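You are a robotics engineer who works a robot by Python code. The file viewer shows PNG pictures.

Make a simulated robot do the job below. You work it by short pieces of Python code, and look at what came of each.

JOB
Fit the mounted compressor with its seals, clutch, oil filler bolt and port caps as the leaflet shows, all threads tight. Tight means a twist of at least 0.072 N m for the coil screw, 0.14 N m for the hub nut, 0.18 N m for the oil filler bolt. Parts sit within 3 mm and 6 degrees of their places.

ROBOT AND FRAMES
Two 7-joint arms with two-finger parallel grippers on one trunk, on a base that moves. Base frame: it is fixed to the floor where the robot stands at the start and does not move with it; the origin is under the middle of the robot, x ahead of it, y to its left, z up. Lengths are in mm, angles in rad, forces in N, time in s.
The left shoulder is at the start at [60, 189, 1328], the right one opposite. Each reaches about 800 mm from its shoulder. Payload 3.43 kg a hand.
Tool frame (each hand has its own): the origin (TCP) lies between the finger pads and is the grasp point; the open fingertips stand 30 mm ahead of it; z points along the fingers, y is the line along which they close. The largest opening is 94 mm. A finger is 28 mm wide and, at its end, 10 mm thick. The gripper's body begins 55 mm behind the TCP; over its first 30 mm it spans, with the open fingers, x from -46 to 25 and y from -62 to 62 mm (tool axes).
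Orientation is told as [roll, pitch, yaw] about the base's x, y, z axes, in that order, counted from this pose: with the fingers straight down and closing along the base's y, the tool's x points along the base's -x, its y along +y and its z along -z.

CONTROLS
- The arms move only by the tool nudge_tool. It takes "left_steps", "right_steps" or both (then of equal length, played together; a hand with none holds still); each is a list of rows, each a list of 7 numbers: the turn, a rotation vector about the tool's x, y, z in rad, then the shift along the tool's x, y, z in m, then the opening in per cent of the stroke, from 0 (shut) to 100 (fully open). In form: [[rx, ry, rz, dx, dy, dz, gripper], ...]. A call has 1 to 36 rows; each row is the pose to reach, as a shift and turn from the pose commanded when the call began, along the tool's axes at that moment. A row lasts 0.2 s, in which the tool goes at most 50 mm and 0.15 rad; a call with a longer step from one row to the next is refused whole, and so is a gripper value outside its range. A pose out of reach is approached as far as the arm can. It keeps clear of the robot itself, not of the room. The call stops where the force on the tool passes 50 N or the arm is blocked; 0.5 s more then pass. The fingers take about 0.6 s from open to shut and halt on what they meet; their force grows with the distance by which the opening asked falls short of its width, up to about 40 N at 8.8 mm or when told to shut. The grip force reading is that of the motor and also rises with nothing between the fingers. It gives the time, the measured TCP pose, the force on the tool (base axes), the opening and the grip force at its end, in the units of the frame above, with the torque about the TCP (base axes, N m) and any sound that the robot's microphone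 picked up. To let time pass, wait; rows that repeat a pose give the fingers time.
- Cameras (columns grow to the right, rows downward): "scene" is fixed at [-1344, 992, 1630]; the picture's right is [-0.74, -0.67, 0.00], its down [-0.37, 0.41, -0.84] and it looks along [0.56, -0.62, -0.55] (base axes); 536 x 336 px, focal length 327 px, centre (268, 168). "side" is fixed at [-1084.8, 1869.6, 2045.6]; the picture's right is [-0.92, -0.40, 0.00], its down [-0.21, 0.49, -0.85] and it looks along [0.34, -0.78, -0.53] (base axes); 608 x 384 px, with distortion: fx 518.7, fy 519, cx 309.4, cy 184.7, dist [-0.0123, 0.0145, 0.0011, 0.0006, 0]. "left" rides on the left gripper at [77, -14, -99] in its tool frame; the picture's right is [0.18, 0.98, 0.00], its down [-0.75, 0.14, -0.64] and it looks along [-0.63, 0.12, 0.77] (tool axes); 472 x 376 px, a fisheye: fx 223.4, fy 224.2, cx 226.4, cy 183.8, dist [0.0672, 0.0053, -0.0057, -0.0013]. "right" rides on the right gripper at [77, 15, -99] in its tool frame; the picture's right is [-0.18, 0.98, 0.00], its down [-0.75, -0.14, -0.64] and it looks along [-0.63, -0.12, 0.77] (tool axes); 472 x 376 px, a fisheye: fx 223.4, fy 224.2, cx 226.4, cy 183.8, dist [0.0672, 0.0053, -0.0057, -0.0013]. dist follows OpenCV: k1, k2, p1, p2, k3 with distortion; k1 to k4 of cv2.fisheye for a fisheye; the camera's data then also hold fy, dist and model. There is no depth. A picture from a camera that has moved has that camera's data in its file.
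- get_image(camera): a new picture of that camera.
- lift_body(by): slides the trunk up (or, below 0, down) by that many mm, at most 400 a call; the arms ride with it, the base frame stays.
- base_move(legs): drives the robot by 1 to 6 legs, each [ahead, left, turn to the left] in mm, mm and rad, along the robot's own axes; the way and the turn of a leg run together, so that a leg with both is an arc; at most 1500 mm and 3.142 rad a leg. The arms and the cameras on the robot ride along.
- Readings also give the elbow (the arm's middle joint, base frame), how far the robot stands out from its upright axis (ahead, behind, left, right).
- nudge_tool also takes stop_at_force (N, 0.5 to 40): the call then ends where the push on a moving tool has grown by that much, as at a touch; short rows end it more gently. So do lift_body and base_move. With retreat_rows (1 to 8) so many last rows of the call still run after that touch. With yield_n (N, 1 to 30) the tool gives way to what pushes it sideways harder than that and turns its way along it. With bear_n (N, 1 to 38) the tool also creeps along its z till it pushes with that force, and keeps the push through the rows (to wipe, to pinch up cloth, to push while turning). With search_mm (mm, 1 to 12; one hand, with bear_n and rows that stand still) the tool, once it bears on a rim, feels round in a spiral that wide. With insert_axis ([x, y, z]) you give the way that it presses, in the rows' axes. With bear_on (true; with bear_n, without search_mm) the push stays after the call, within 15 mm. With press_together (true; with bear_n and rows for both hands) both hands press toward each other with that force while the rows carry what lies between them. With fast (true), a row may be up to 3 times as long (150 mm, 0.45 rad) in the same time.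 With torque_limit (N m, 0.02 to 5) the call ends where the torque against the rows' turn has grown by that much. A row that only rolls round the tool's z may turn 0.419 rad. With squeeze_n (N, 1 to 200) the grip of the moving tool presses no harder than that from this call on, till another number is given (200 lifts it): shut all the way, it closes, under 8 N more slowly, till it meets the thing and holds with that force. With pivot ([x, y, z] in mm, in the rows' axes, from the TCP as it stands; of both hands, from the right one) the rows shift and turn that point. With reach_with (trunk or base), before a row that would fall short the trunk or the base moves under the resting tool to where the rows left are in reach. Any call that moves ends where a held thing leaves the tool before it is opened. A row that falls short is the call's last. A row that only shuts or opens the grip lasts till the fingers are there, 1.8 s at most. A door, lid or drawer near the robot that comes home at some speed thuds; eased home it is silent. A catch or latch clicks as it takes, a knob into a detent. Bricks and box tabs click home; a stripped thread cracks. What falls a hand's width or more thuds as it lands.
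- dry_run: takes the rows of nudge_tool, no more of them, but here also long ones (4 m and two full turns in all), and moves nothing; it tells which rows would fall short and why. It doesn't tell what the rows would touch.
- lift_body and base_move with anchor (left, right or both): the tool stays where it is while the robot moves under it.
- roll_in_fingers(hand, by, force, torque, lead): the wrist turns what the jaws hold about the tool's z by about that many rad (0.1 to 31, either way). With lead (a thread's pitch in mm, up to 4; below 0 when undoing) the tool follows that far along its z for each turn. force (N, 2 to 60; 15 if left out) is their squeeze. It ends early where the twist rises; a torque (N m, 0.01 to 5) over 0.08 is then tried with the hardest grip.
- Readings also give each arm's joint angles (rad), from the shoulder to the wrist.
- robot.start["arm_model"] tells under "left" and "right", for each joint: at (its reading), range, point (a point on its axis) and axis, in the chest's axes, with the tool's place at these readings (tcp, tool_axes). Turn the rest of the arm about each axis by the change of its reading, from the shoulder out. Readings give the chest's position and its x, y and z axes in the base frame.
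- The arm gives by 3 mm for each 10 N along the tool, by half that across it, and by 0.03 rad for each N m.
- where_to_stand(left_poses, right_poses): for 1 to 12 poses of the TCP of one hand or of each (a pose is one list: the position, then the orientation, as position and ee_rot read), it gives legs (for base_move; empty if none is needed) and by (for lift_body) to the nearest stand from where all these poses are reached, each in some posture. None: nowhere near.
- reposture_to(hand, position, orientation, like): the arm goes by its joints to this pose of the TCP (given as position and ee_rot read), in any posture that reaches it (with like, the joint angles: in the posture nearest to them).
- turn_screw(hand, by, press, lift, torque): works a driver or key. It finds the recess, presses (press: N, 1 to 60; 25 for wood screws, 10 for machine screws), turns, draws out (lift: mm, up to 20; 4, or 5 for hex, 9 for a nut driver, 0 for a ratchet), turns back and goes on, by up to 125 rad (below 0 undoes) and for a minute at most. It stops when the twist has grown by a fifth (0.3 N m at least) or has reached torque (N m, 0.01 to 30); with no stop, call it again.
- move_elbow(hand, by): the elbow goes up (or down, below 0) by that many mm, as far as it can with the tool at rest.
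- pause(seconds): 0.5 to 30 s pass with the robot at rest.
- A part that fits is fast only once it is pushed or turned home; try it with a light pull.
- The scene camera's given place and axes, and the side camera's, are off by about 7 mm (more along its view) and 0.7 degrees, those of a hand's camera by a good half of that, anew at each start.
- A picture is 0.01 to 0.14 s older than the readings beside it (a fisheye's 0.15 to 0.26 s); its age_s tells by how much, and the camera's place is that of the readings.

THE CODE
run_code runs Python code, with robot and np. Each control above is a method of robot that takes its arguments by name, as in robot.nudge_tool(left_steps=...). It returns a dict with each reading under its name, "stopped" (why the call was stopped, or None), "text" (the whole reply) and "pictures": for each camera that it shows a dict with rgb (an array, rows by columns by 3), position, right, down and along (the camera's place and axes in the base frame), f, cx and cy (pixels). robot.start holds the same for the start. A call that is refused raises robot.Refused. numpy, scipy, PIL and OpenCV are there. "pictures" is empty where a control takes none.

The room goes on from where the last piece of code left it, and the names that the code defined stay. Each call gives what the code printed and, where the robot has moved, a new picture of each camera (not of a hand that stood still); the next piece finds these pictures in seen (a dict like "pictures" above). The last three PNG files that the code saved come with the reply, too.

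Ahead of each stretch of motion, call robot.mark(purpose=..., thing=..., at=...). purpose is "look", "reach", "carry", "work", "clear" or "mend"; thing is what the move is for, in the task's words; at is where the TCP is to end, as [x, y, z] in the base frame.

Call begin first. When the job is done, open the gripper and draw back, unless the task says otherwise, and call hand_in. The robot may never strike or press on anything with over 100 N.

Request:
begin()

```text
The code runs in /workdir/runs/start0.
time: 0.0
left_position: [433.9, 303.3, 1192.6]
left_ee_rot: [0.0, 0.002, 0.0]
left_ft_force: [-0.1, -1.2, 0.0]
left_torque: [-0.02, 0.01, 0.03]
left_grip_width: 94.2
left_grip_force: 0.1
left_joint angles: [0.298, 0.463, 0.127, 1.854, 0.0, 0.698, -0.298]
left_elbow: [239.9, 245.2, 1582.2]
right_position: [337.9, -90.0, 1226.9]
right_ee_rot: [-0.002, 0.001, 0.0]
right_ft_force: [-0.2, -0.5, 0.3]
right_torque: [0.0, 0.03, 0.01]
right_grip_width: 93.9
right_grip_force: 0.1
right_joint angles: [-0.34, 0.093, 0.244, 2.143, 0.0, 0.661, 0.34]
right_elbow: [152.1, -152.1, 1624.3]
trunk travel left (down, up): [-900.0, 90.0]
robot x, y, heading: [2.2, 2.5, -0.002]
stands out: [484.0, 230.0, 366.0, 272.0]
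chest position: [2.4, 1.4, 1326.7]
chest axes: [[1.0, 0.0, -0.0013], [0.0, 1.0, -0.0006], [0.0013, 0.0006, 1.0]]
at 0 s; pictures: scene, right, left, side
```

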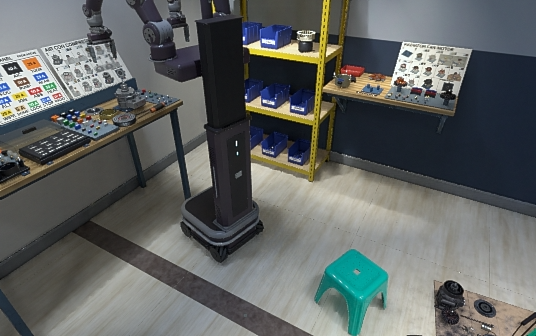

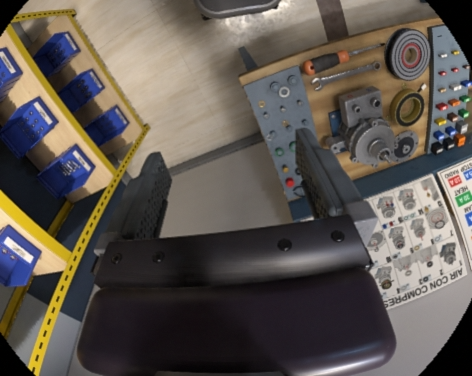

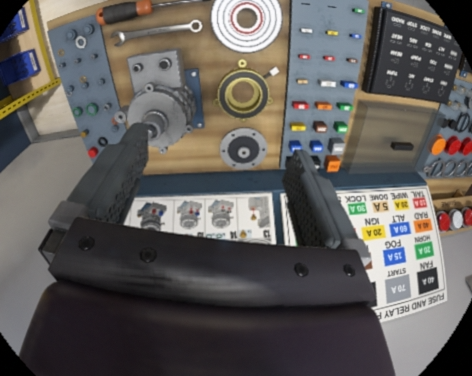

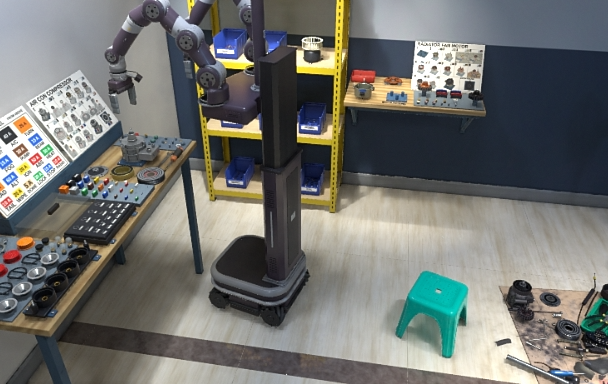

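```python
import numpy as np, cv2, json
from PIL import Image
S=robot.start
print(S.keys())
for k,v in S['pictures'].items():
    print(k,{a:(b if a!='rgb' else b.shape) for a,b in v.items()})
print(S['arm_model'])
def up(rgb,box=None,s=3,name='a.png',rot=0):
    im=rgb if box is None else rgb[box[1]:box[3],box[0]:box[2]]
    im=cv2.resize(im,None,fx=s,fy=s,interpolation=cv2.INTER_CUBIC)
    if rot: im=np.rot90(im,rot)
    Image.fromarray(np.ascontiguousarray(im)).save(name)
up(S['pictures']['right']['rgb'],(230,0,472,330),4,'a.png',2)
up(S['pictures']['left']['rgb'],(30,0,330,260),4,'b.png',2)
up(S['pictures']['side']['rgb'],(0,50,220,260),5,'c.png')
```

```text
dict_keys(['stopped', 'text', 'time', 'left_position', 'left_ee_rot', 'left_ft_force', 'left_torque', 'left_grip_width', 'left_grip_force', 'left_joint angles', 'left_elbow', 'right_position', 'right_ee_rot', 'right_ft_force', 'right_torque', 'right_grip_width', 'right_grip_force', 'right_joint angles', 'right_elbow', 'trunk travel left (down, up)', 'robot x, y, heading', 'stands out', 'chest position', 'chest axes', 'pictures', 'arm_model'])
scene {'position': array([-1344.,   992.,  1630.]), 'right': array([-0.7406, -0.672 ,  0.    ]), 'down': array([-0.3677,  0.4053, -0.837 ]), 'along': array([ 0.5624, -0.6199, -0.5472]), 'f': 327.1, 'cx': 268.0, 'cy': 168.0, 'age_s': 0.08, 'rgb': (336, 536, 3)}
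right {'position': array([ 262.1,  -75.5, 1324.9]), 'right': array([1.842e-01, 9.829e-01, 1.000e-04]), 'down': array([ 0.7539, -0.1413,  0.6416]), 'along': array([ 0.6306, -0.1181, -0.767 ]), 'f': 223.4, 'cx': 226.4, 'cy': 183.8, 'fy': 224.2, 'dist': array([ 0.0672,  0.0053, -0.0057, -0.0013]), 'model': 'fisheye', 'age_s': 0.195, 'rgb': (376, 472, 3)}
left {'position': array([ 355.7,  289. , 1291.5]), 'right': array([-1.843e-01,  9.829e-01, -3.000e-04]), 'down': array([0.7535, 0.1414, 0.6421]), 'along': array([ 0.6311,  0.1181, -0.7667]), 'f': 223.4, 'cx': 226.4, 'cy': 183.8, 'fy': 224.2, 'dist': array([ 0.0672,  0.0053, -0.0057, -0.0013]), 'model': 'fisheye', 'age_s': 0.219, 'rgb': (376, 472, 3)}
side {'position': array([-1084.8,  1869.6,  2045.6]), 'right': array([-0.9165, -0.4001,  0.    ]), 'down': array([-0.2131,  0.4881, -0.8464]), 'along': array([ 0.3386, -0.7757, -0.5326]), 'f': 518.7, 'cx': 309.4, 'cy': 184.7, 'fy': 519.0, 'dist': array([-0.0123,  0.0145,  0.0011,  0.0006,  0.    ]), 'model': 'radial', 'age_s': 0.079, 'rgb': (384, 608, 3)}
{'left': {'at': [0.29897, 0.46286, 0.12654, 1.85371, 0.00017, 0.69831, -0.29897], 'range': [[-2.25147, 2.25147], [-0.31416, 2.70526], [-0.45379, 1.65806], [0.03491, 2.56563], [-2.86234, 2.86234], [-2.00713, 0.95993], [-3.00197, 3.00197]], 'point': [[58.4, 188.1, -99.4], [58.3, 188.0, 0.6], [125.8, 208.8, 142.8], [237.5, 243.2, 255.6], [316.2, 267.5, 211.8], [429.4, 302.4, 71.1], [429.5, 302.4, 1.1]], 'axis': [[-0.0013, -0.0006, 1.0], [-0.2945, 0.9557, 0.0002], [-0.2945, 0.9557, 0.0002], [-0.2945, 0.9557, 0.0002], [-0.6156, -0.1898, 0.7648], [-0.2945, 0.9556, 0.0001], [-0.0016, -0.0006, 1.0]], 'slides': [False, False, False, False, False, False, False], 'tcp': [429.7, 302.5, -133.9], 'tool_axes': [[-1.0, 0.0, -0.0016], [0.0, 1.0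, 0.0006], [0.0016, 0.0006, -1.0]]}, 'right': {'at': [-0.33999, 0.09338, 0.24382, 2.14344, -0.00017, 0.66061, 0.33999], 'range': [[-2.25147, 2.25147], [-0.31416, 2.70526], [-0.45379, 1.65806], [0.03491, 2.56563], [-2.86234, 2.86234], [-2.00713, 0.95993], [-3.00197, 3.00197]], 'point': [[58.4, -189.6, -99.6], [58.3, -189.6, 0.4], [72.0, -184.8, 158.5], [152.2, -156.4, 296.9], [228.2, -129.6, 250.0], [334.8, -91.8, 105.0], [334.9, -91.8, 35.0]], 'axis': [[0.0013, 0.0006, -1.0], [-0.3334, 0.9428, 0.0001], [-0.3334, 0.9428, 0.0001], [-0.3334, 0.9428, 0.0001], [0.5797, 0.2051, -0.7886], [-0.3336, 0.9427, 0.0], [0.0016, 0.0006, -1.0]], 'slides': [False, False, False, False, False, False, False], 'tcp': [335.1, -91.7, -100.0], 'tool_axes': [[-1.0, -0.0001, -0.0016], [-0.0001, 1.0, 0.0006], [0.0016, 0.0006, -1.0]]}}
at 0 s; pictures: a.png, b.png, c.png
```

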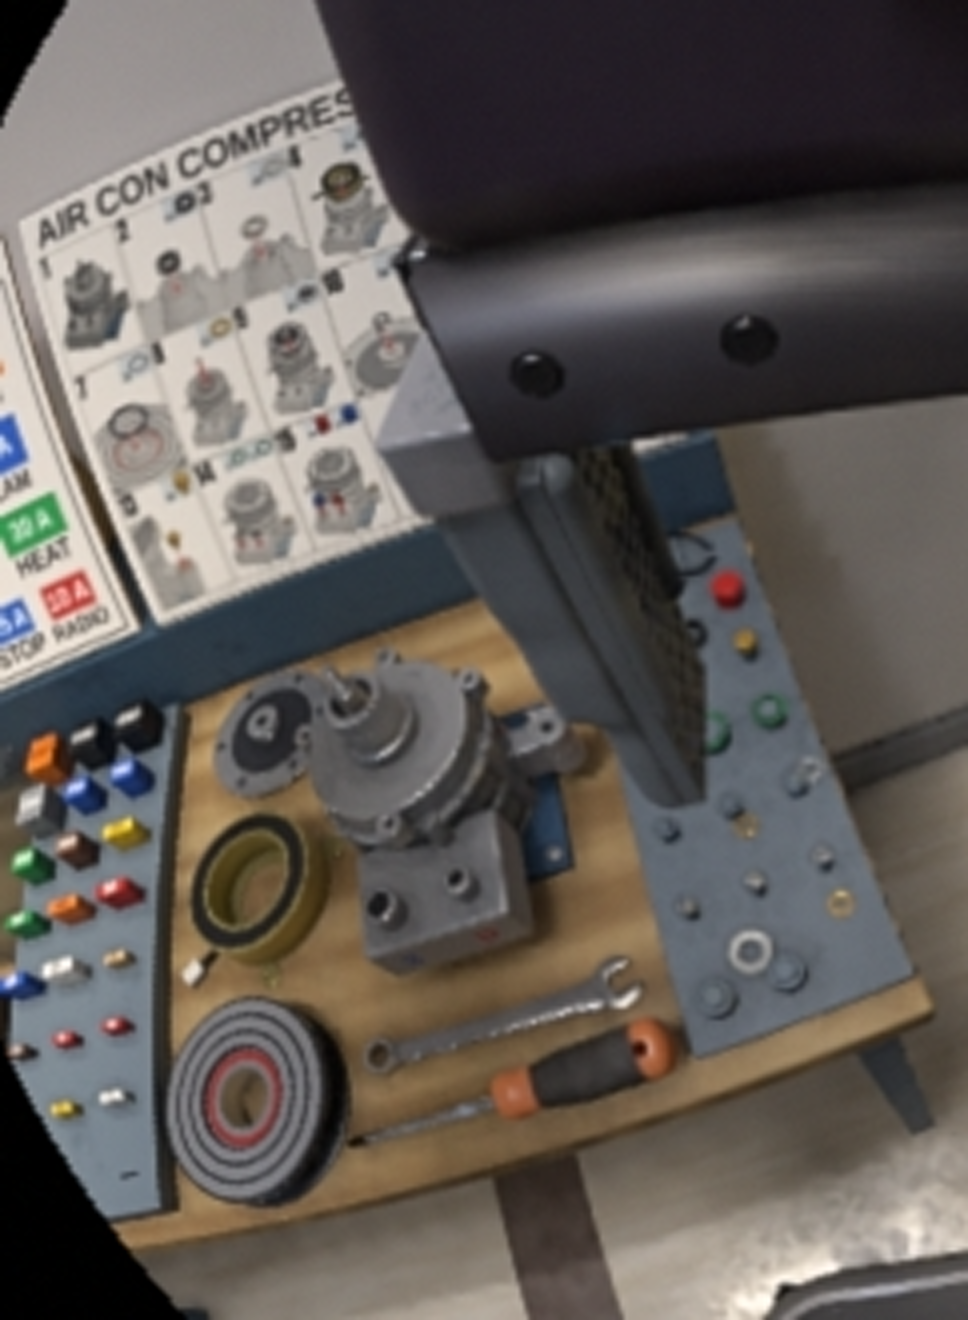

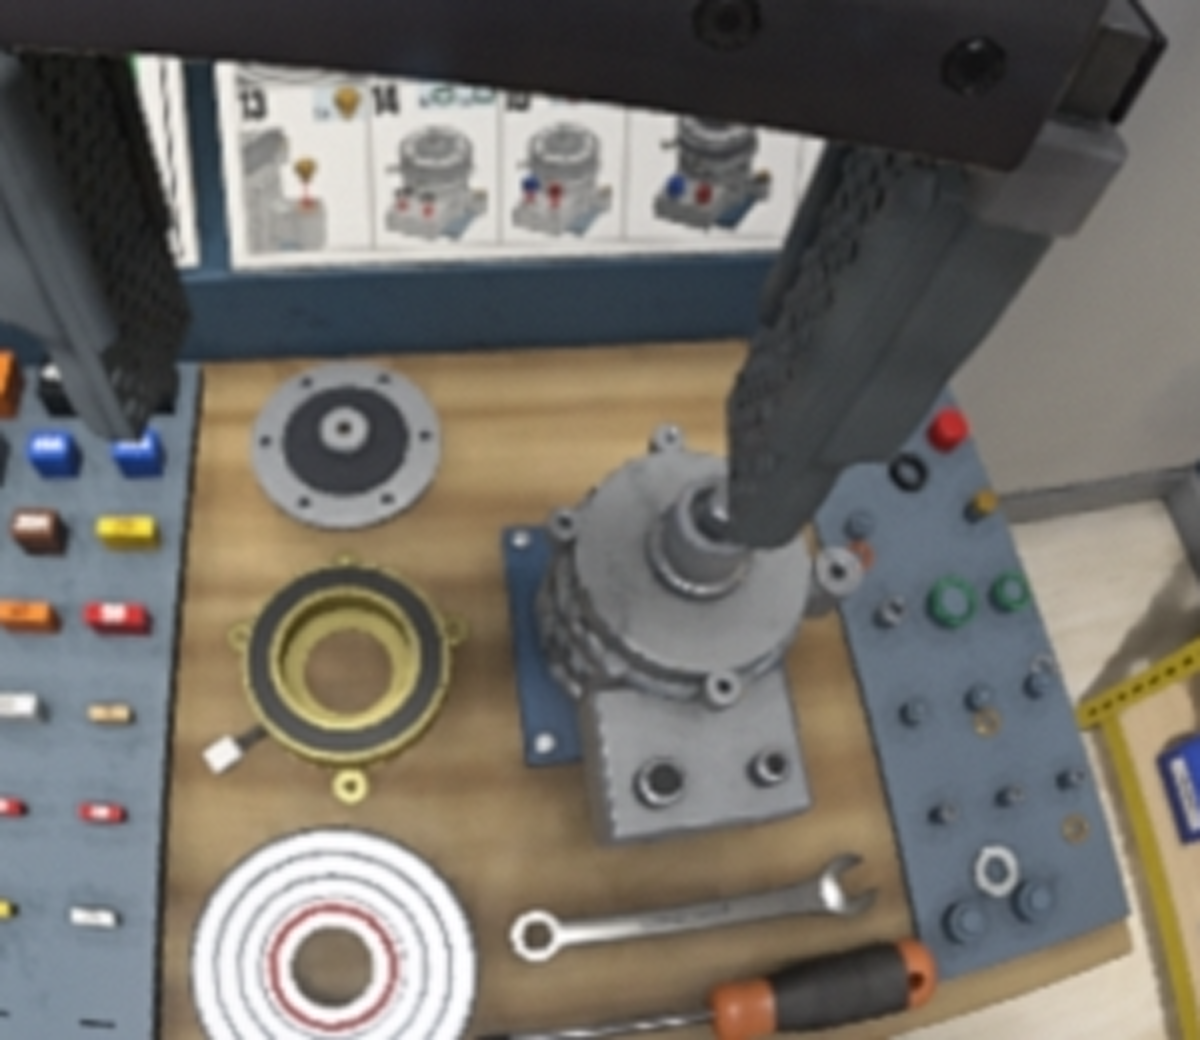

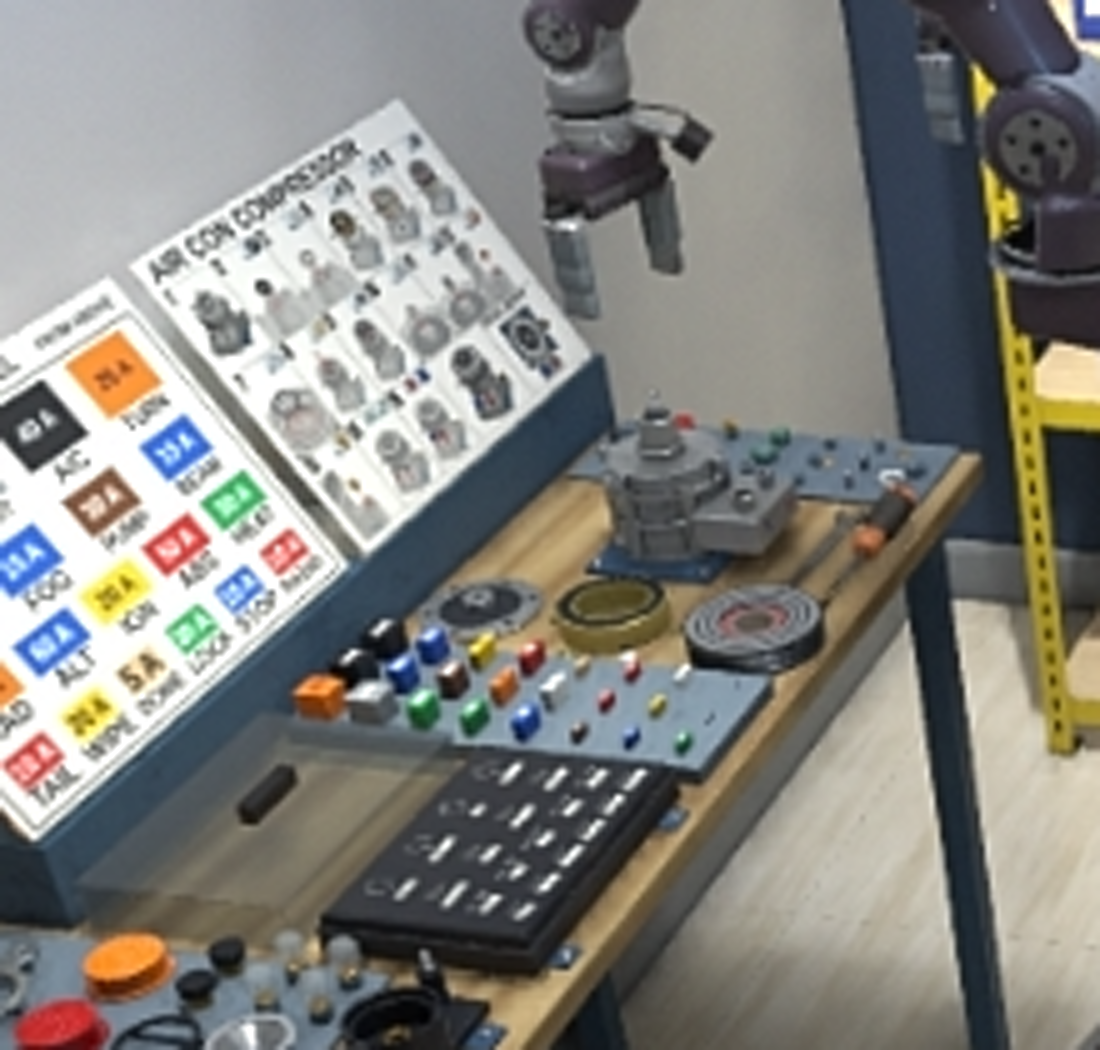

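```python
from scipy.spatial.transform import Rotation as Rot
def camR(c): return np.stack([c['right'],c['down'],c['along']],1)
def unproj(c,uv):
    uv=np.atleast_2d(np.array(uv,float))
    fx=c['f'];fy=c.get('fy',fx)
    x=(uv[:,0]-c['cx'])/fx;y=(uv[:,1]-c['cy'])/fy
    m=c.get('model')
    if m=='fisheye':
        k=c['dist'];rd=np.hypot(x,y);th=rd.copy()
        for i in range(20):
            t2=th*th
            f=th*(1+k[0]*t2+k[1]*t2**2+k[2]*t2**3+k[3]*t2**4)-rd
            df=1+3*k[0]*t2+5*k[1]*t2**2+7*k[2]*t2**3+9*k[3]*t2**4
            th=th-f/df
        s=np.sin(th)/np.maximum(rd,1e-9)
        d=np.stack([x*s,y*s,np.cos(th)],1)
    else:
        if m=='radial':
            K=np.array([[fx,0,c['cx']],[0,fy,c['cy']],[0,0,1]])
            p=cv2.undistortPoints(uv.reshape(-1,1,2),K,np.array(c['dist'])).reshape(-1,2);x,y=p[:,0],p[:,1]
        d=np.stack([x,y,np.ones_like(x)],1);d/=np.linalg.norm(d,axis=1)[:,None]
    return d@camR(c).T
def proj(c,P):
    P=np.atleast_2d(np.array(P,float));q=(P-c['position'])@camR(c)
    fx=c['f'];fy=c.get('fy',fx);m=c.get('model')
    if m=='fisheye':
        k=c['dist'];r=np.hypot(q[:,0],q[:,1]);th=np.arctan2(r,q[:,2]);t2=th*th
        rd=th*(1+k[0]*t2+k[1]*t2**2+k[2]*t2**3+k[3]*t2**4);s=rd/np.maximum(r,1e-9)
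        x,y=q[:,0]*s,q[:,1]*s
    else:
        x,y=q[:,0]/q[:,2],q[:,1]/q[:,2]
        if m=='radial':
            k1,k2,p1,p2,k3=c['dist'];r2=x*x+y*y;g=1+k1*r2+k2*r2*r2+k3*r2**3
            x,y=x*g+2*p1*x*y+p2*(r2+2*x*x),y*g+p1*(r2+2*y*y)+2*p2*x*y
    return np.stack([x*fx+c['cx'],y*fy+c['cy']],1)
def onz(c,uv,z):
    d=unproj(c,uv);t=(z-c['position'][2])/d[:,2]
    return c['position']+d*t[:,None]
def tri(obs):
    A=np.zeros((3,3));b=np.zeros(3);L=[]
    for c,uv in obs:
        d=unproj(c,uv)[0];M=np.eye(3)-np.outer(d,d);A+=M;b+=M@c['position'];L.append((M,c['position']))
    p=np.linalg.solve(A,b)
    return p,[round(float(np.linalg.norm(M@(p-o))),2) for M,o in L]
np.set_printoptions(precision=2,suppress=True,linewidth=160)
P0=S['pictures'];L0=P0['left'];R0=P0['right']
def ra(x,y): return (472-(x+.5)/4-.5,330-(y+.5)/4-.5)
def lb(x,y): return (330-(x+.5)/4-.5,260-(y+.5)/4-.5)
def sc(x,y): return ((x+.5)/5-.5,50+(y+.5)/5-.5)
for n,a,b in [('redcap',(728,588),(947,428)),('oilbolt',(745,640),(983,503)),('ring spanner',(380,1055),(537,935)),('portL',(383,906),(660,781)),('portR',(459,880),(772,766)),('hub',(263,722),(343,428)),('tray corner',(912,975),(1128,915)),('lug',(390,825),(723,687)),('oil hole',(546,722),(838,570)),('plate screw',(555,853),(545,743)),('washer',(750,950),(996,870)),('connector',(195,968),(222,753))]:
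    print(n,*tri([(R0,ra(*a)),(L0,lb(*b))]))
print('leaflet TL',*tri([(R0,ra(20,218)),(P0['side'],sc(130,262))]))
print('leaflet BL',*tri([(R0,ra(160,622)),(P0['side'],sc(365,550)),(L0,lb(235,268))]))
print('shaft',*tri([(R0,ra(328,672)),(P0['side'],sc(657,392))]))
print('table corner',*tri([(R0,ra(922,980)),(P0['side'],sc(975,455))]))
```

```text
redcap [659.62  21.24 875.32] [1.36, 1.36]
oilbolt [608.09   9.31 881.31] [0.24, 0.24]
ring spanner [372.45 235.91 861.57] [2.43, 2.43]
portL [435.38 202.41 923.11] [1.82, 1.82]
portR [445.21 156.51 926.19] [1.67, 1.67]
hub [608.69 375.87 864.87] [0.89, 0.89]
tray corner [388.07 -63.83 866.57] [1.94, 1.94]
lug [467.89 186.39 950.99] [0.76, 0.76]
oil hole [541.34 119.72 916.91] [0.81, 0.81]
plate screw [528.58 213.12 704.97] [35.95, 35.95]
washer [413.09  17.65 869.3 ] [1.78, 1.78]
connector [427.96 393.02 854.65] [3.1, 3.1]
leaflet TL [ 815.99  494.06 1186.69] [2.1, 2.1]
leaflet BL [671.13 456.4  919.27] [4.19, 4.51, 6.19]
shaft [537.56 215.27 993.16] [0.15, 0.15]
table corner [400.73 -67.16 821.57] [2.16, 2.16]
at 0 s; pictures: none, as the robot has not moved
```

```python
from PIL import ImageDraw
def rect(c,O,U,V,w,h,s,interp=cv2.INTER_CUBIC):
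    # plane image: origin O (top-left), U right, V down, size w,h mm, s px/mm
    xs=(np.arange(int(w*s))+.5)/s;ys=(np.arange(int(h*s))+.5)/s
    X,Y=np.meshgrid(xs,ys)
    P=np.array(O,float)+X[...,None]*np.array(U,float)+Y[...,None]*np.array(V,float)
    uv=proj(c,P.reshape(-1,3)).reshape(X.shape+(2,)).astype(np.float32)
    return cv2.remap(c['rgb'],uv[...,0],uv[...,1],interp)
def top(c,x0,x1,y0,y1,z,s,grid=50,name=None):
    # seen from above: x up, y left
    im=rect(c,[x1,y1,z],[0,-1,0],[-1,0,0],y1-y0,x1-x0,s)
    I=Image.fromarray(im);d=ImageDraw.Draw(I)
    if grid:
        for x in np.arange(np.ceil(x0/grid)*grid,x1,grid):
            d.line([(0,(x1-x)*s),(10,(x1-x)*s)],fill=(255,255,0));d.text((12,(x1-x)*s-5),'%d'%x,fill=(255,255,0))
            for y in np.arange(np.ceil(y0/grid)*grid,y1,grid):
                u,v=(y1-y)*s,(x1-x)*s
                d.line([(u-2,v),(u+2,v)],fill=(255,255,0));d.line([(u,v-2),(u,v+2)],fill=(255,255,0))
        for y in np.arange(np.ceil(y0/grid)*grid,y1,grid):
            d.line([((y1-y)*s,0),((y1-y)*s,10)],fill=(255,255,0));d.text(((y1-y)*s-8,12),'%d'%y,fill=(255,255,0))
    if name: I.save(name)
    return I
top(L0,280,760,-120,500,860,2,name='a.png')
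top(R0,280,760,-120,500,860,2,name='b.png')
up(P0['scene']['rgb'],(0,20,200,190),6,'c.png')
print(tri([(P0['side'],sc(402,98)),(P0['scene'],(110,36))]))
```

```text
(array([1016.53,  -13.2 , 1151.41]), [18.04, 18.04])
at 0 s; pictures: a.png, b.png, c.png
```

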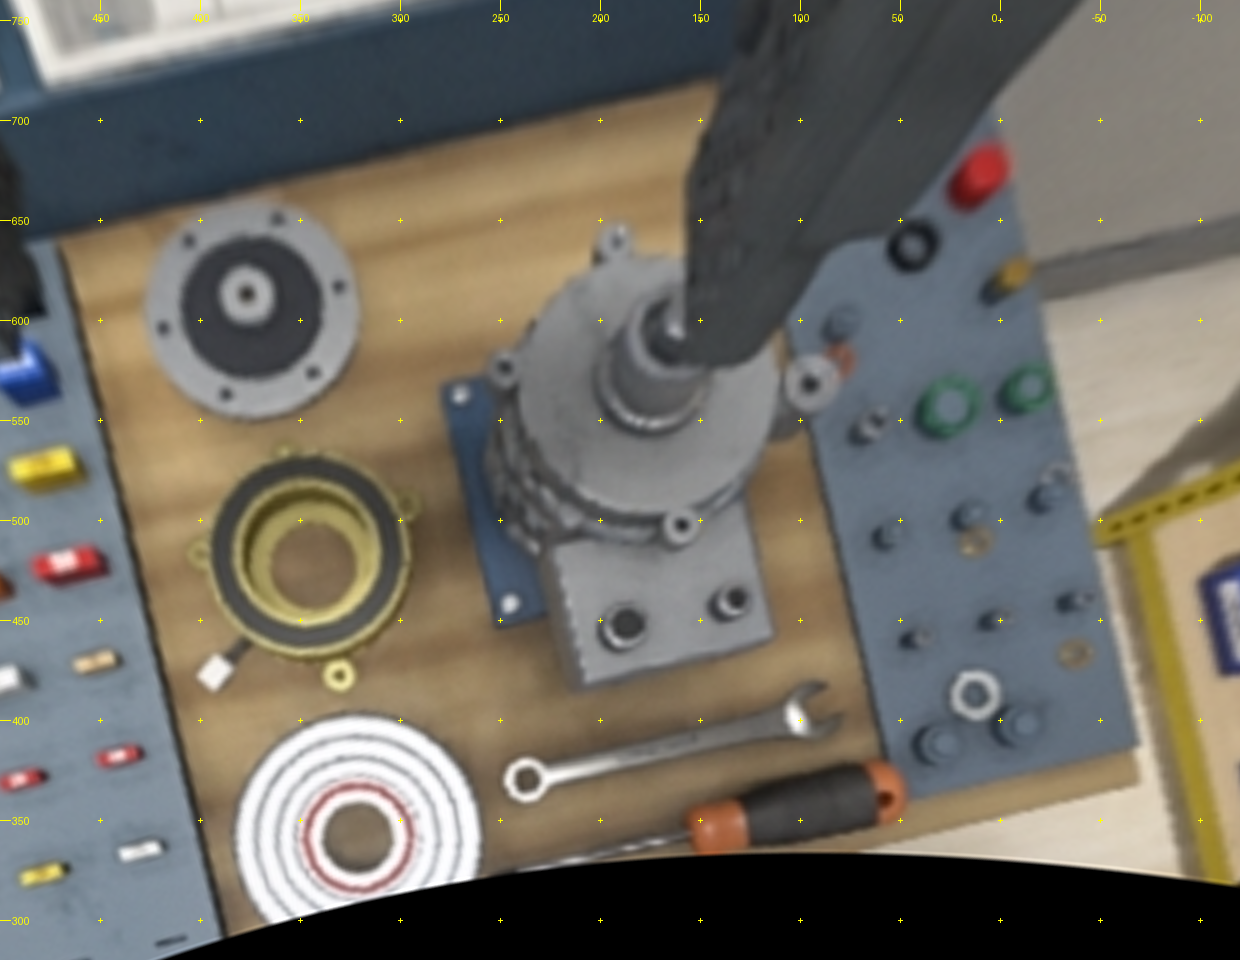

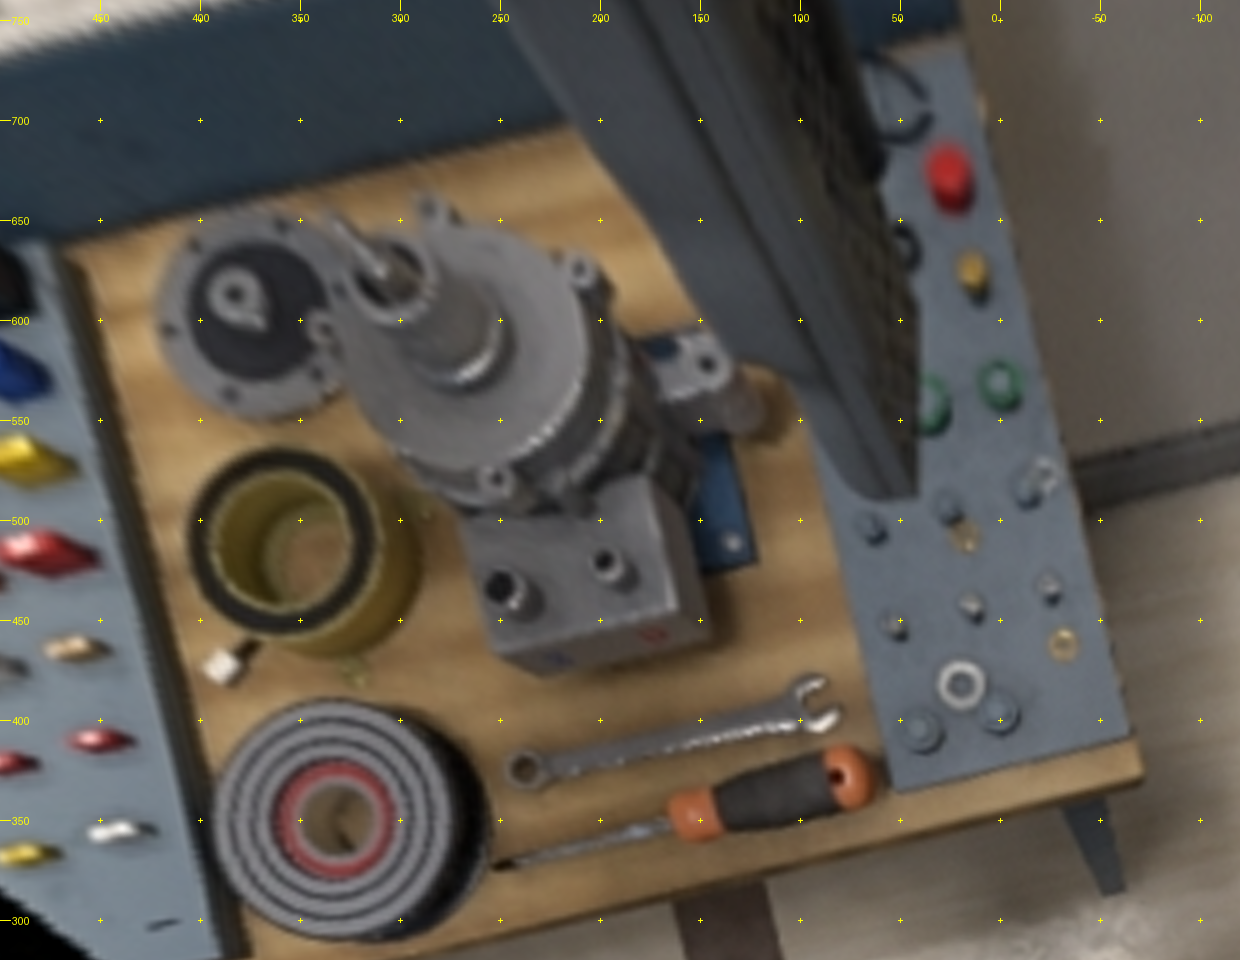

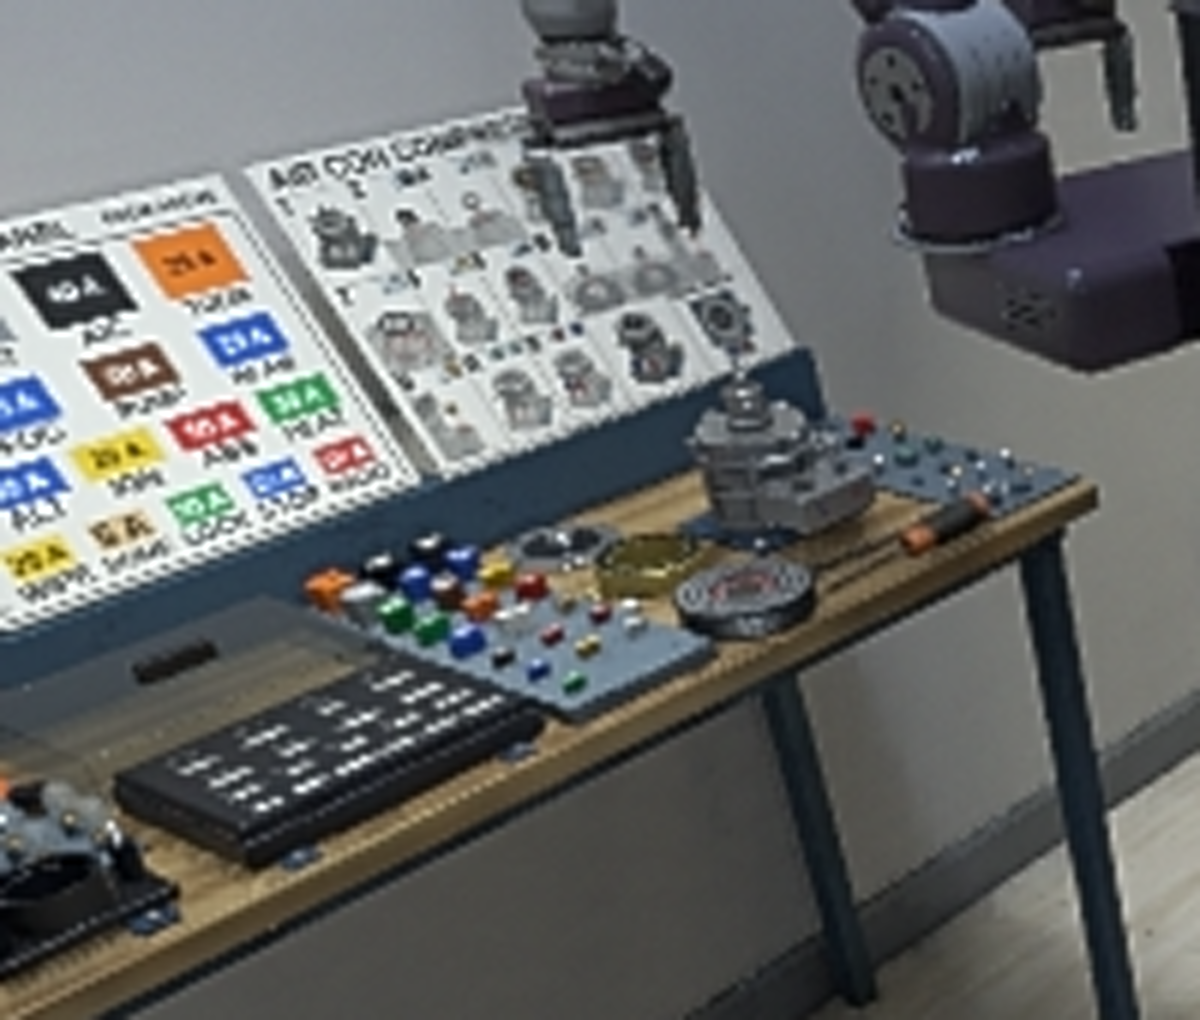

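```python
SD=P0['side'];SC=P0['scene']
up(SD['rgb'],(150,180,340,340),6,'a.png')
up(SC['rgb'],(120,160,290,290),6,'b.png')
print('leg foot',onz(SD,(199,272),0),onz(SC,(188,197),0),onz(SD,(120,263),0))
print('base front',onz(SD,[(212,290),(214,262),(240,238),(275,318),(308,285)],100))
TH=np.radians(13.3)
U=np.array([np.cos(TH),np.sin(TH),0]);V=np.array([-np.sin(TH),np.cos(TH),0]);Z=np.array([0,0,1.])
C0=np.array([535,215,0.])
def B(u,v,z): return C0+u*U+v*V+z*Z
def toB(p): p=np.array(p,float)-C0; return np.array([p@U,p@V,p[2]]) if p.ndim==1 else np.stack([p@U,p@V,p[:,2]],1)
print(toB(onz(SD,(199,272),0)))
RD=np.diag([-1.,1,-1])
def Rrpy(r): return Rot.from_euler('xyz',r).as_matrix()@RD
def rpy(R): return Rot.from_matrix(R@RD).as_euler('xyz')
def pose(p,yaw=TH): return list(map(float,p))+[0,0,float(yaw)]
rp=[pose(B(130,-200,875)),pose(B(-160,-150,875)),pose(B(-160,-210,875)),pose(B(0,0,1000)),pose(B(0,0,1200)),pose(B(-195,-80,865))]
lp=[pose(B(102,138,870)),pose(B(-166,147,875)),pose(B(0,0,1000)),pose(B(0,0,1080))]
print(robot.where_to_stand(left_poses=lp,right_poses=rp))
```

```text
leg foot [[424.37  26.02  -0.  ]] [[ 520.83 -108.68    0.  ]] [[903.1  148.38   0.  ]]
base front [[ 206.82  208.27  100.  ]
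 [ 319.85   10.62  100.  ]
 [ 295.1  -240.88  100.  ]
 [-190.57  251.42  100.  ]
 [-246.57  -31.73  100.  ]]
[[-151.14 -158.46   -0.  ]]
{'stopped': None, 'text': 'legs: None\nby: None', 'legs': None, 'by': None, 'pictures': {}}
at 0 s; pictures: scene, side, a.png, b.png
```

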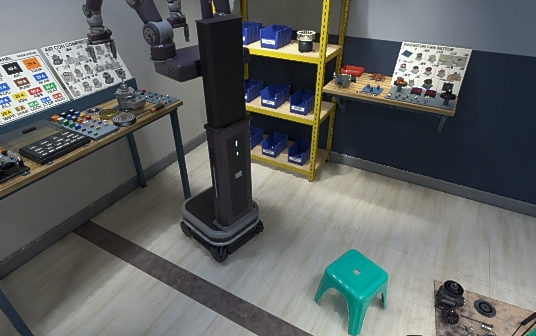

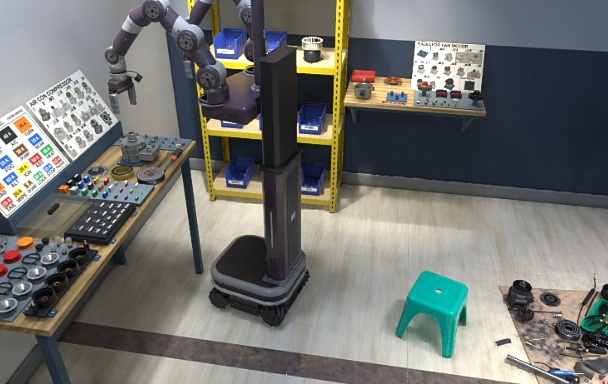

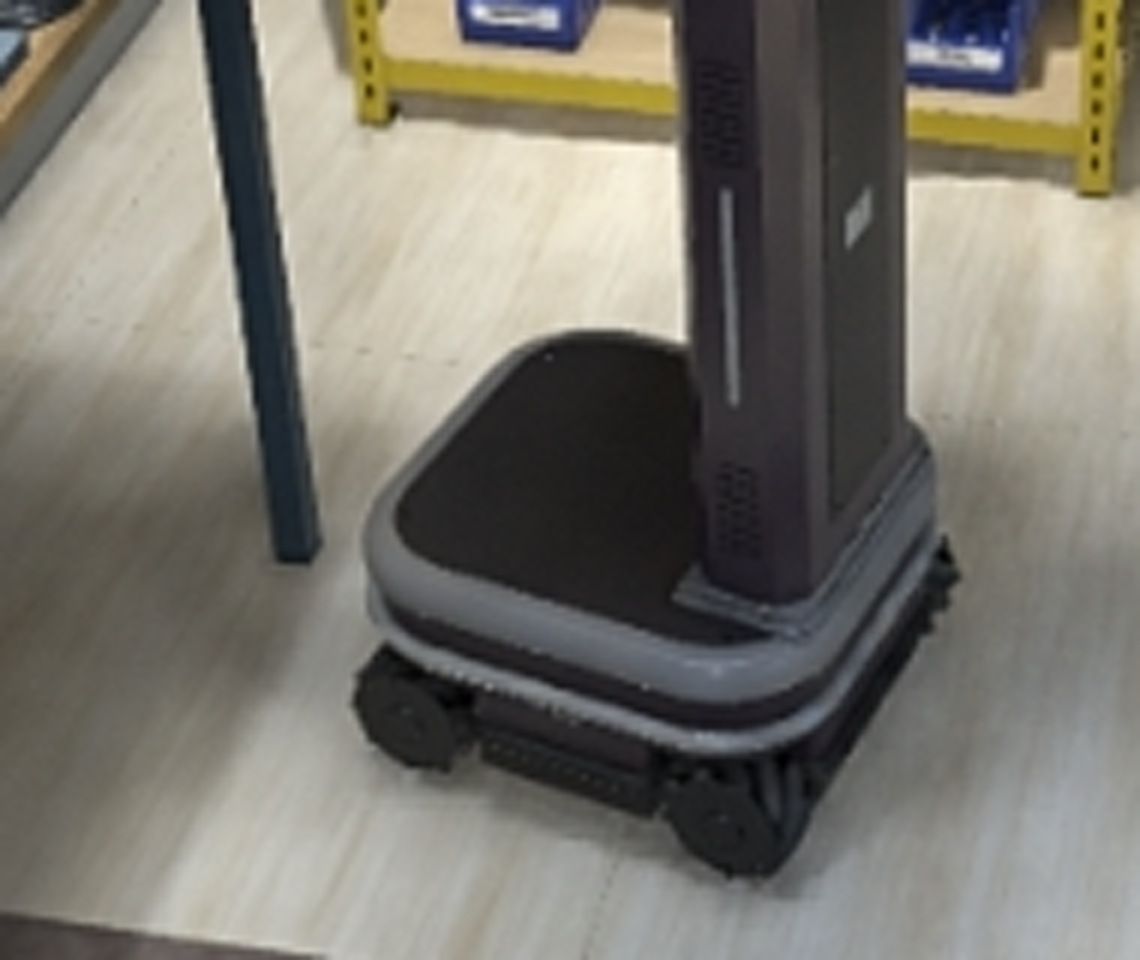

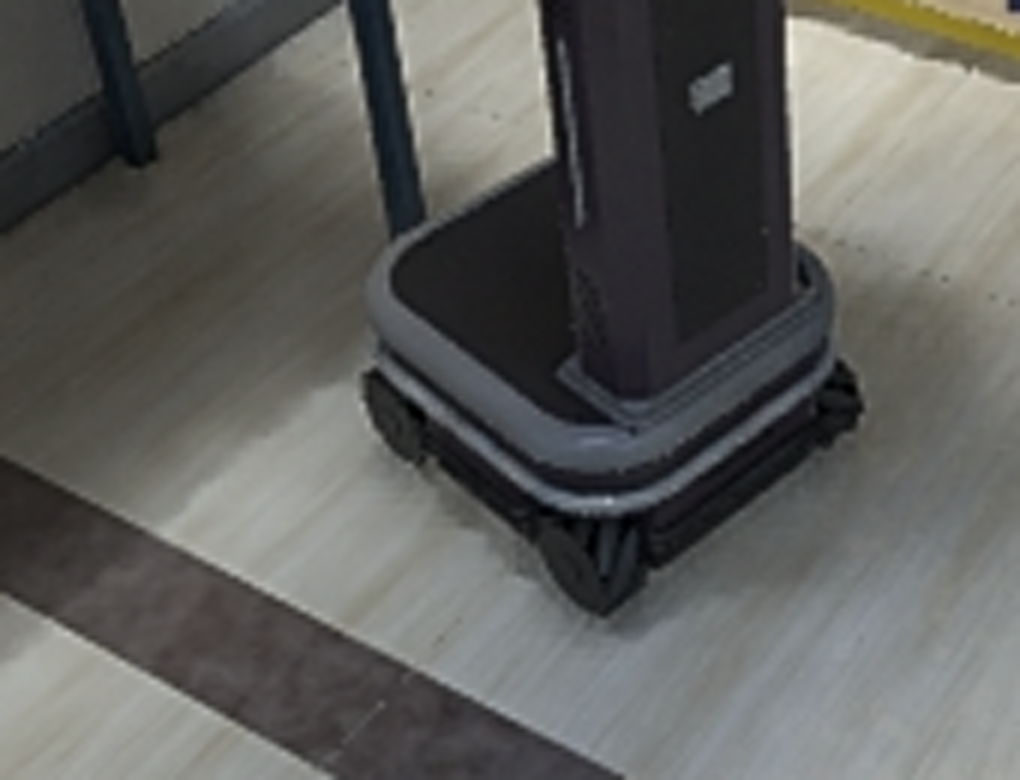

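```python
from scipy.optimize import least_squares
print(onz(R0,ra(925,1130),0),toB(onz(R0,ra(925,1130),0)))
AM=S['arm_model']
def fk(h,q,pts=False):
    m=AM[h];R=np.eye(3);t=np.zeros(3);PP=[]
    for i in range(7):
        a=np.array(m['axis'][i]);a/=np.linalg.norm(a);p=np.array(m['point'][i])
        PP.append(R@p+t)
        Ri=Rot.from_rotvec(a*(q[i]-m['at'][i])).as_matrix()
        t=R@(p-Ri@p)+t;R=R@Ri
    out=(R@np.array(m['tcp'])+t,R@np.array(m['tool_axes']).T)
    return out+(np.array(PP),) if pts else out
def ik(h,p,R,q0=None):
    m=AM[h];lo,hi=np.array(m['range']).T;q0=np.clip(np.array(m['at'] if q0 is None else q0),lo+.021,hi-.021)
    def f(q):
        a,b=fk(h,q);return np.r_[a-p,200*Rot.from_matrix(b@R.T).as_rotvec(),.05*(q-q0)]
    r=least_squares(f,q0,bounds=(lo+.02,hi-.02),max_nfev=60)
    return r.x,np.linalg.norm(r.fun[:6])
for dz in [-100,-200,-300,-350,-400,-450,-500,-550,-600]:
    s=''
    for r in range(140,581,20):
        q,e=ik('right',np.array([58+r,-189.6,dz]),RD);s+='#' if e<1 else '.'
    print(dz,s)
print('r from 140 step 20')
```

```text
[[406.36 -25.85   0.  ]] [[-180.6 -204.8    0. ]]
-100 ..###############......
-200 ####################...
-300 ######################.
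-350 ######################.
-400 #####################..
-450 #####################..
-500 ###################....
-550 ##################.....
-600 ################.......
r from 140 step 20
at 0 s; pictures: none, as the robot has not moved
```

```python
ST=dict(S)
LOG=[]
def upd(r):
    for k,v in r.items():
        if k not in('pictures',): ST[k]=v
    return r
def tcp(h): return np.array(ST[h+'_position'],float),Rrpy(ST[h+'_ee_rot'])
def show(r,hs=('left','right')):
    print('t',r.get('time'),'stopped:',r.get('stopped'))
    for h in hs:
        if h+'_position' in r: print(h,'B',toB(r[h+'_position']),'rpy',np.round(r[h+'_ee_rot'],3).tolist(),'F',r[h+'_ft_force'],'T',r[h+'_torque'],'w',r[h+'_grip_width'],'gf',r[h+'_grip_force'])
robot.mark(purpose='reach',thing='compressor bench',at=[440,525,1193])
r=upd(robot.base_move(legs=[[99.6,116.5,0.234]]))
print(r['text'])
```

```text
time: 2.0
left_position: [440.1, 520.3, 1191.3]
left_ee_rot: [0.0, 0.002, 0.223]
left_ft_force: [-0.2, -0.3, -0.5]
left_torque: [0.0, -0.01, 0.0]
left_grip_width: 94.2
left_grip_force: 0.0
left_joint angles: [0.3, 0.463, 0.126, 1.854, 0.002, 0.7, -0.3]
left_elbow: [260.5, 418.7, 1584.8]
right_position: [434.7, 114.8, 1226.5]
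right_ee_rot: [0.0, 0.002, 0.223]
right_ft_force: [-0.2, 0.3, -0.4]
right_torque: [0.01, 0.0, -0.04]
right_grip_width: 93.9
right_grip_force: 0.0
right_joint angles: [-0.342, 0.094, 0.243, 2.143, -0.002, 0.663, 0.342]
right_elbow: [269.2, 7.5, 1624.7]
trunk travel left (down, up): [-900.0, 90.0]
robot x, y, heading: [86.2, 127.5, 0.222]
stands out: [484.0, 263.0, 367.0, 271.0]
chest position: [86.1, 128.6, 1328.3]
chest axes: [[0.9752, 0.2213, -0.0014], [-0.2213, 0.9752, -0.0011], [0.0012, 0.0014, 1.0]]
at 2 s; pictures: scene, right, left, side
```

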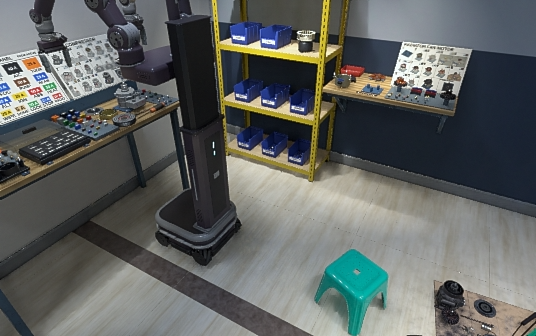

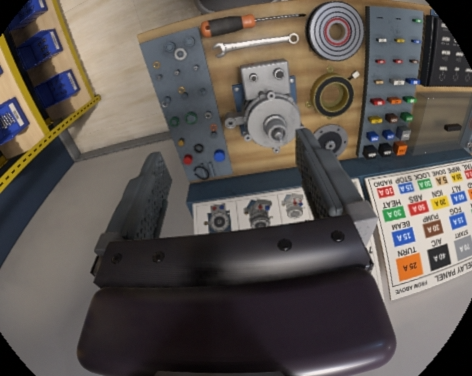

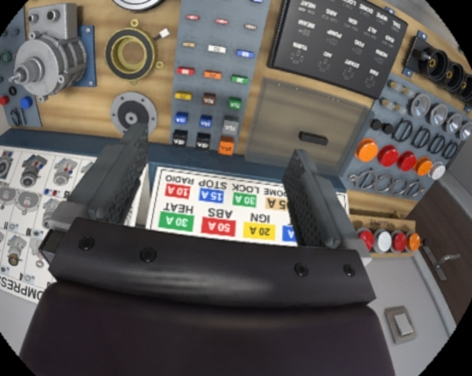

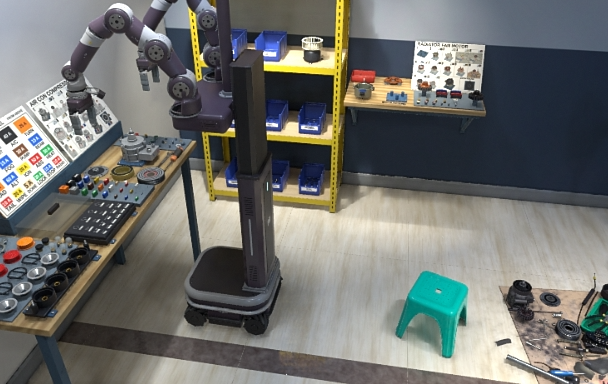

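```python
R1=seen['right'];L1=seen['left']
def topB(c,u0,u1,v0,v1,z,s,grid=20,name=None):
    im=rect(c,B(u1,v1,z),-V,-U,v1-v0,u1-u0,s)
    I=Image.fromarray(im);d=ImageDraw.Draw(I)
    if grid:
        for x in np.arange(np.ceil(u0/grid)*grid,u1,grid):
            d.line([(0,(u1-x)*s),(10,(u1-x)*s)],fill=(255,255,0));d.text((12,(u1-x)*s-5),'%d'%x,fill=(255,255,0))
            for y in np.arange(np.ceil(v0/grid)*grid,v1,grid):
                a,b=(v1-y)*s,(u1-x)*s
                d.line([(a-1,b),(a+1,b)],fill=(255,255,0));d.line([(a,b-1),(a,b+1)],fill=(255,255,0))
        for y in np.arange(np.ceil(v0/grid)*grid,v1,grid):
            d.line([((v1-y)*s,0),((v1-y)*s,10)],fill=(255,255,0));d.text(((v1-y)*s-8,12),'%d'%y,fill=(255,255,0))
    if name: I.save(name)
    return I
topB(R1,-240,200,-260,240,860,2.5,50,'a.png')
print(toB([671,456,919]),toB([816,494,1187]))
LB=np.array([188,203,919.]);LT=np.array([337,207,1187.]);sl=(LT-LB)*[1,0,1];LH=np.linalg.norm(sl);sl/=LH
SL=sl[0]*U+sl[2]*Z;LN=-sl[2]*U+sl[0]*Z
LO=B(337,205,1187)
def leaf(c,x0=-10,x1=450,y0=-10,y1=320,s=3): return rect(c,LO-V*x0-SL*y0,-V,-SL,x1-x0,y1-y0,s)
Image.fromarray(leaf(L1)).save('b.png');Image.fromarray(leaf(SD)).save('c.png')
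```

```text
[187.79 203.25 919.  ] [ 337.65  206.87 1187.  ]
at 2 s; pictures: a.png, b.png, c.png
```

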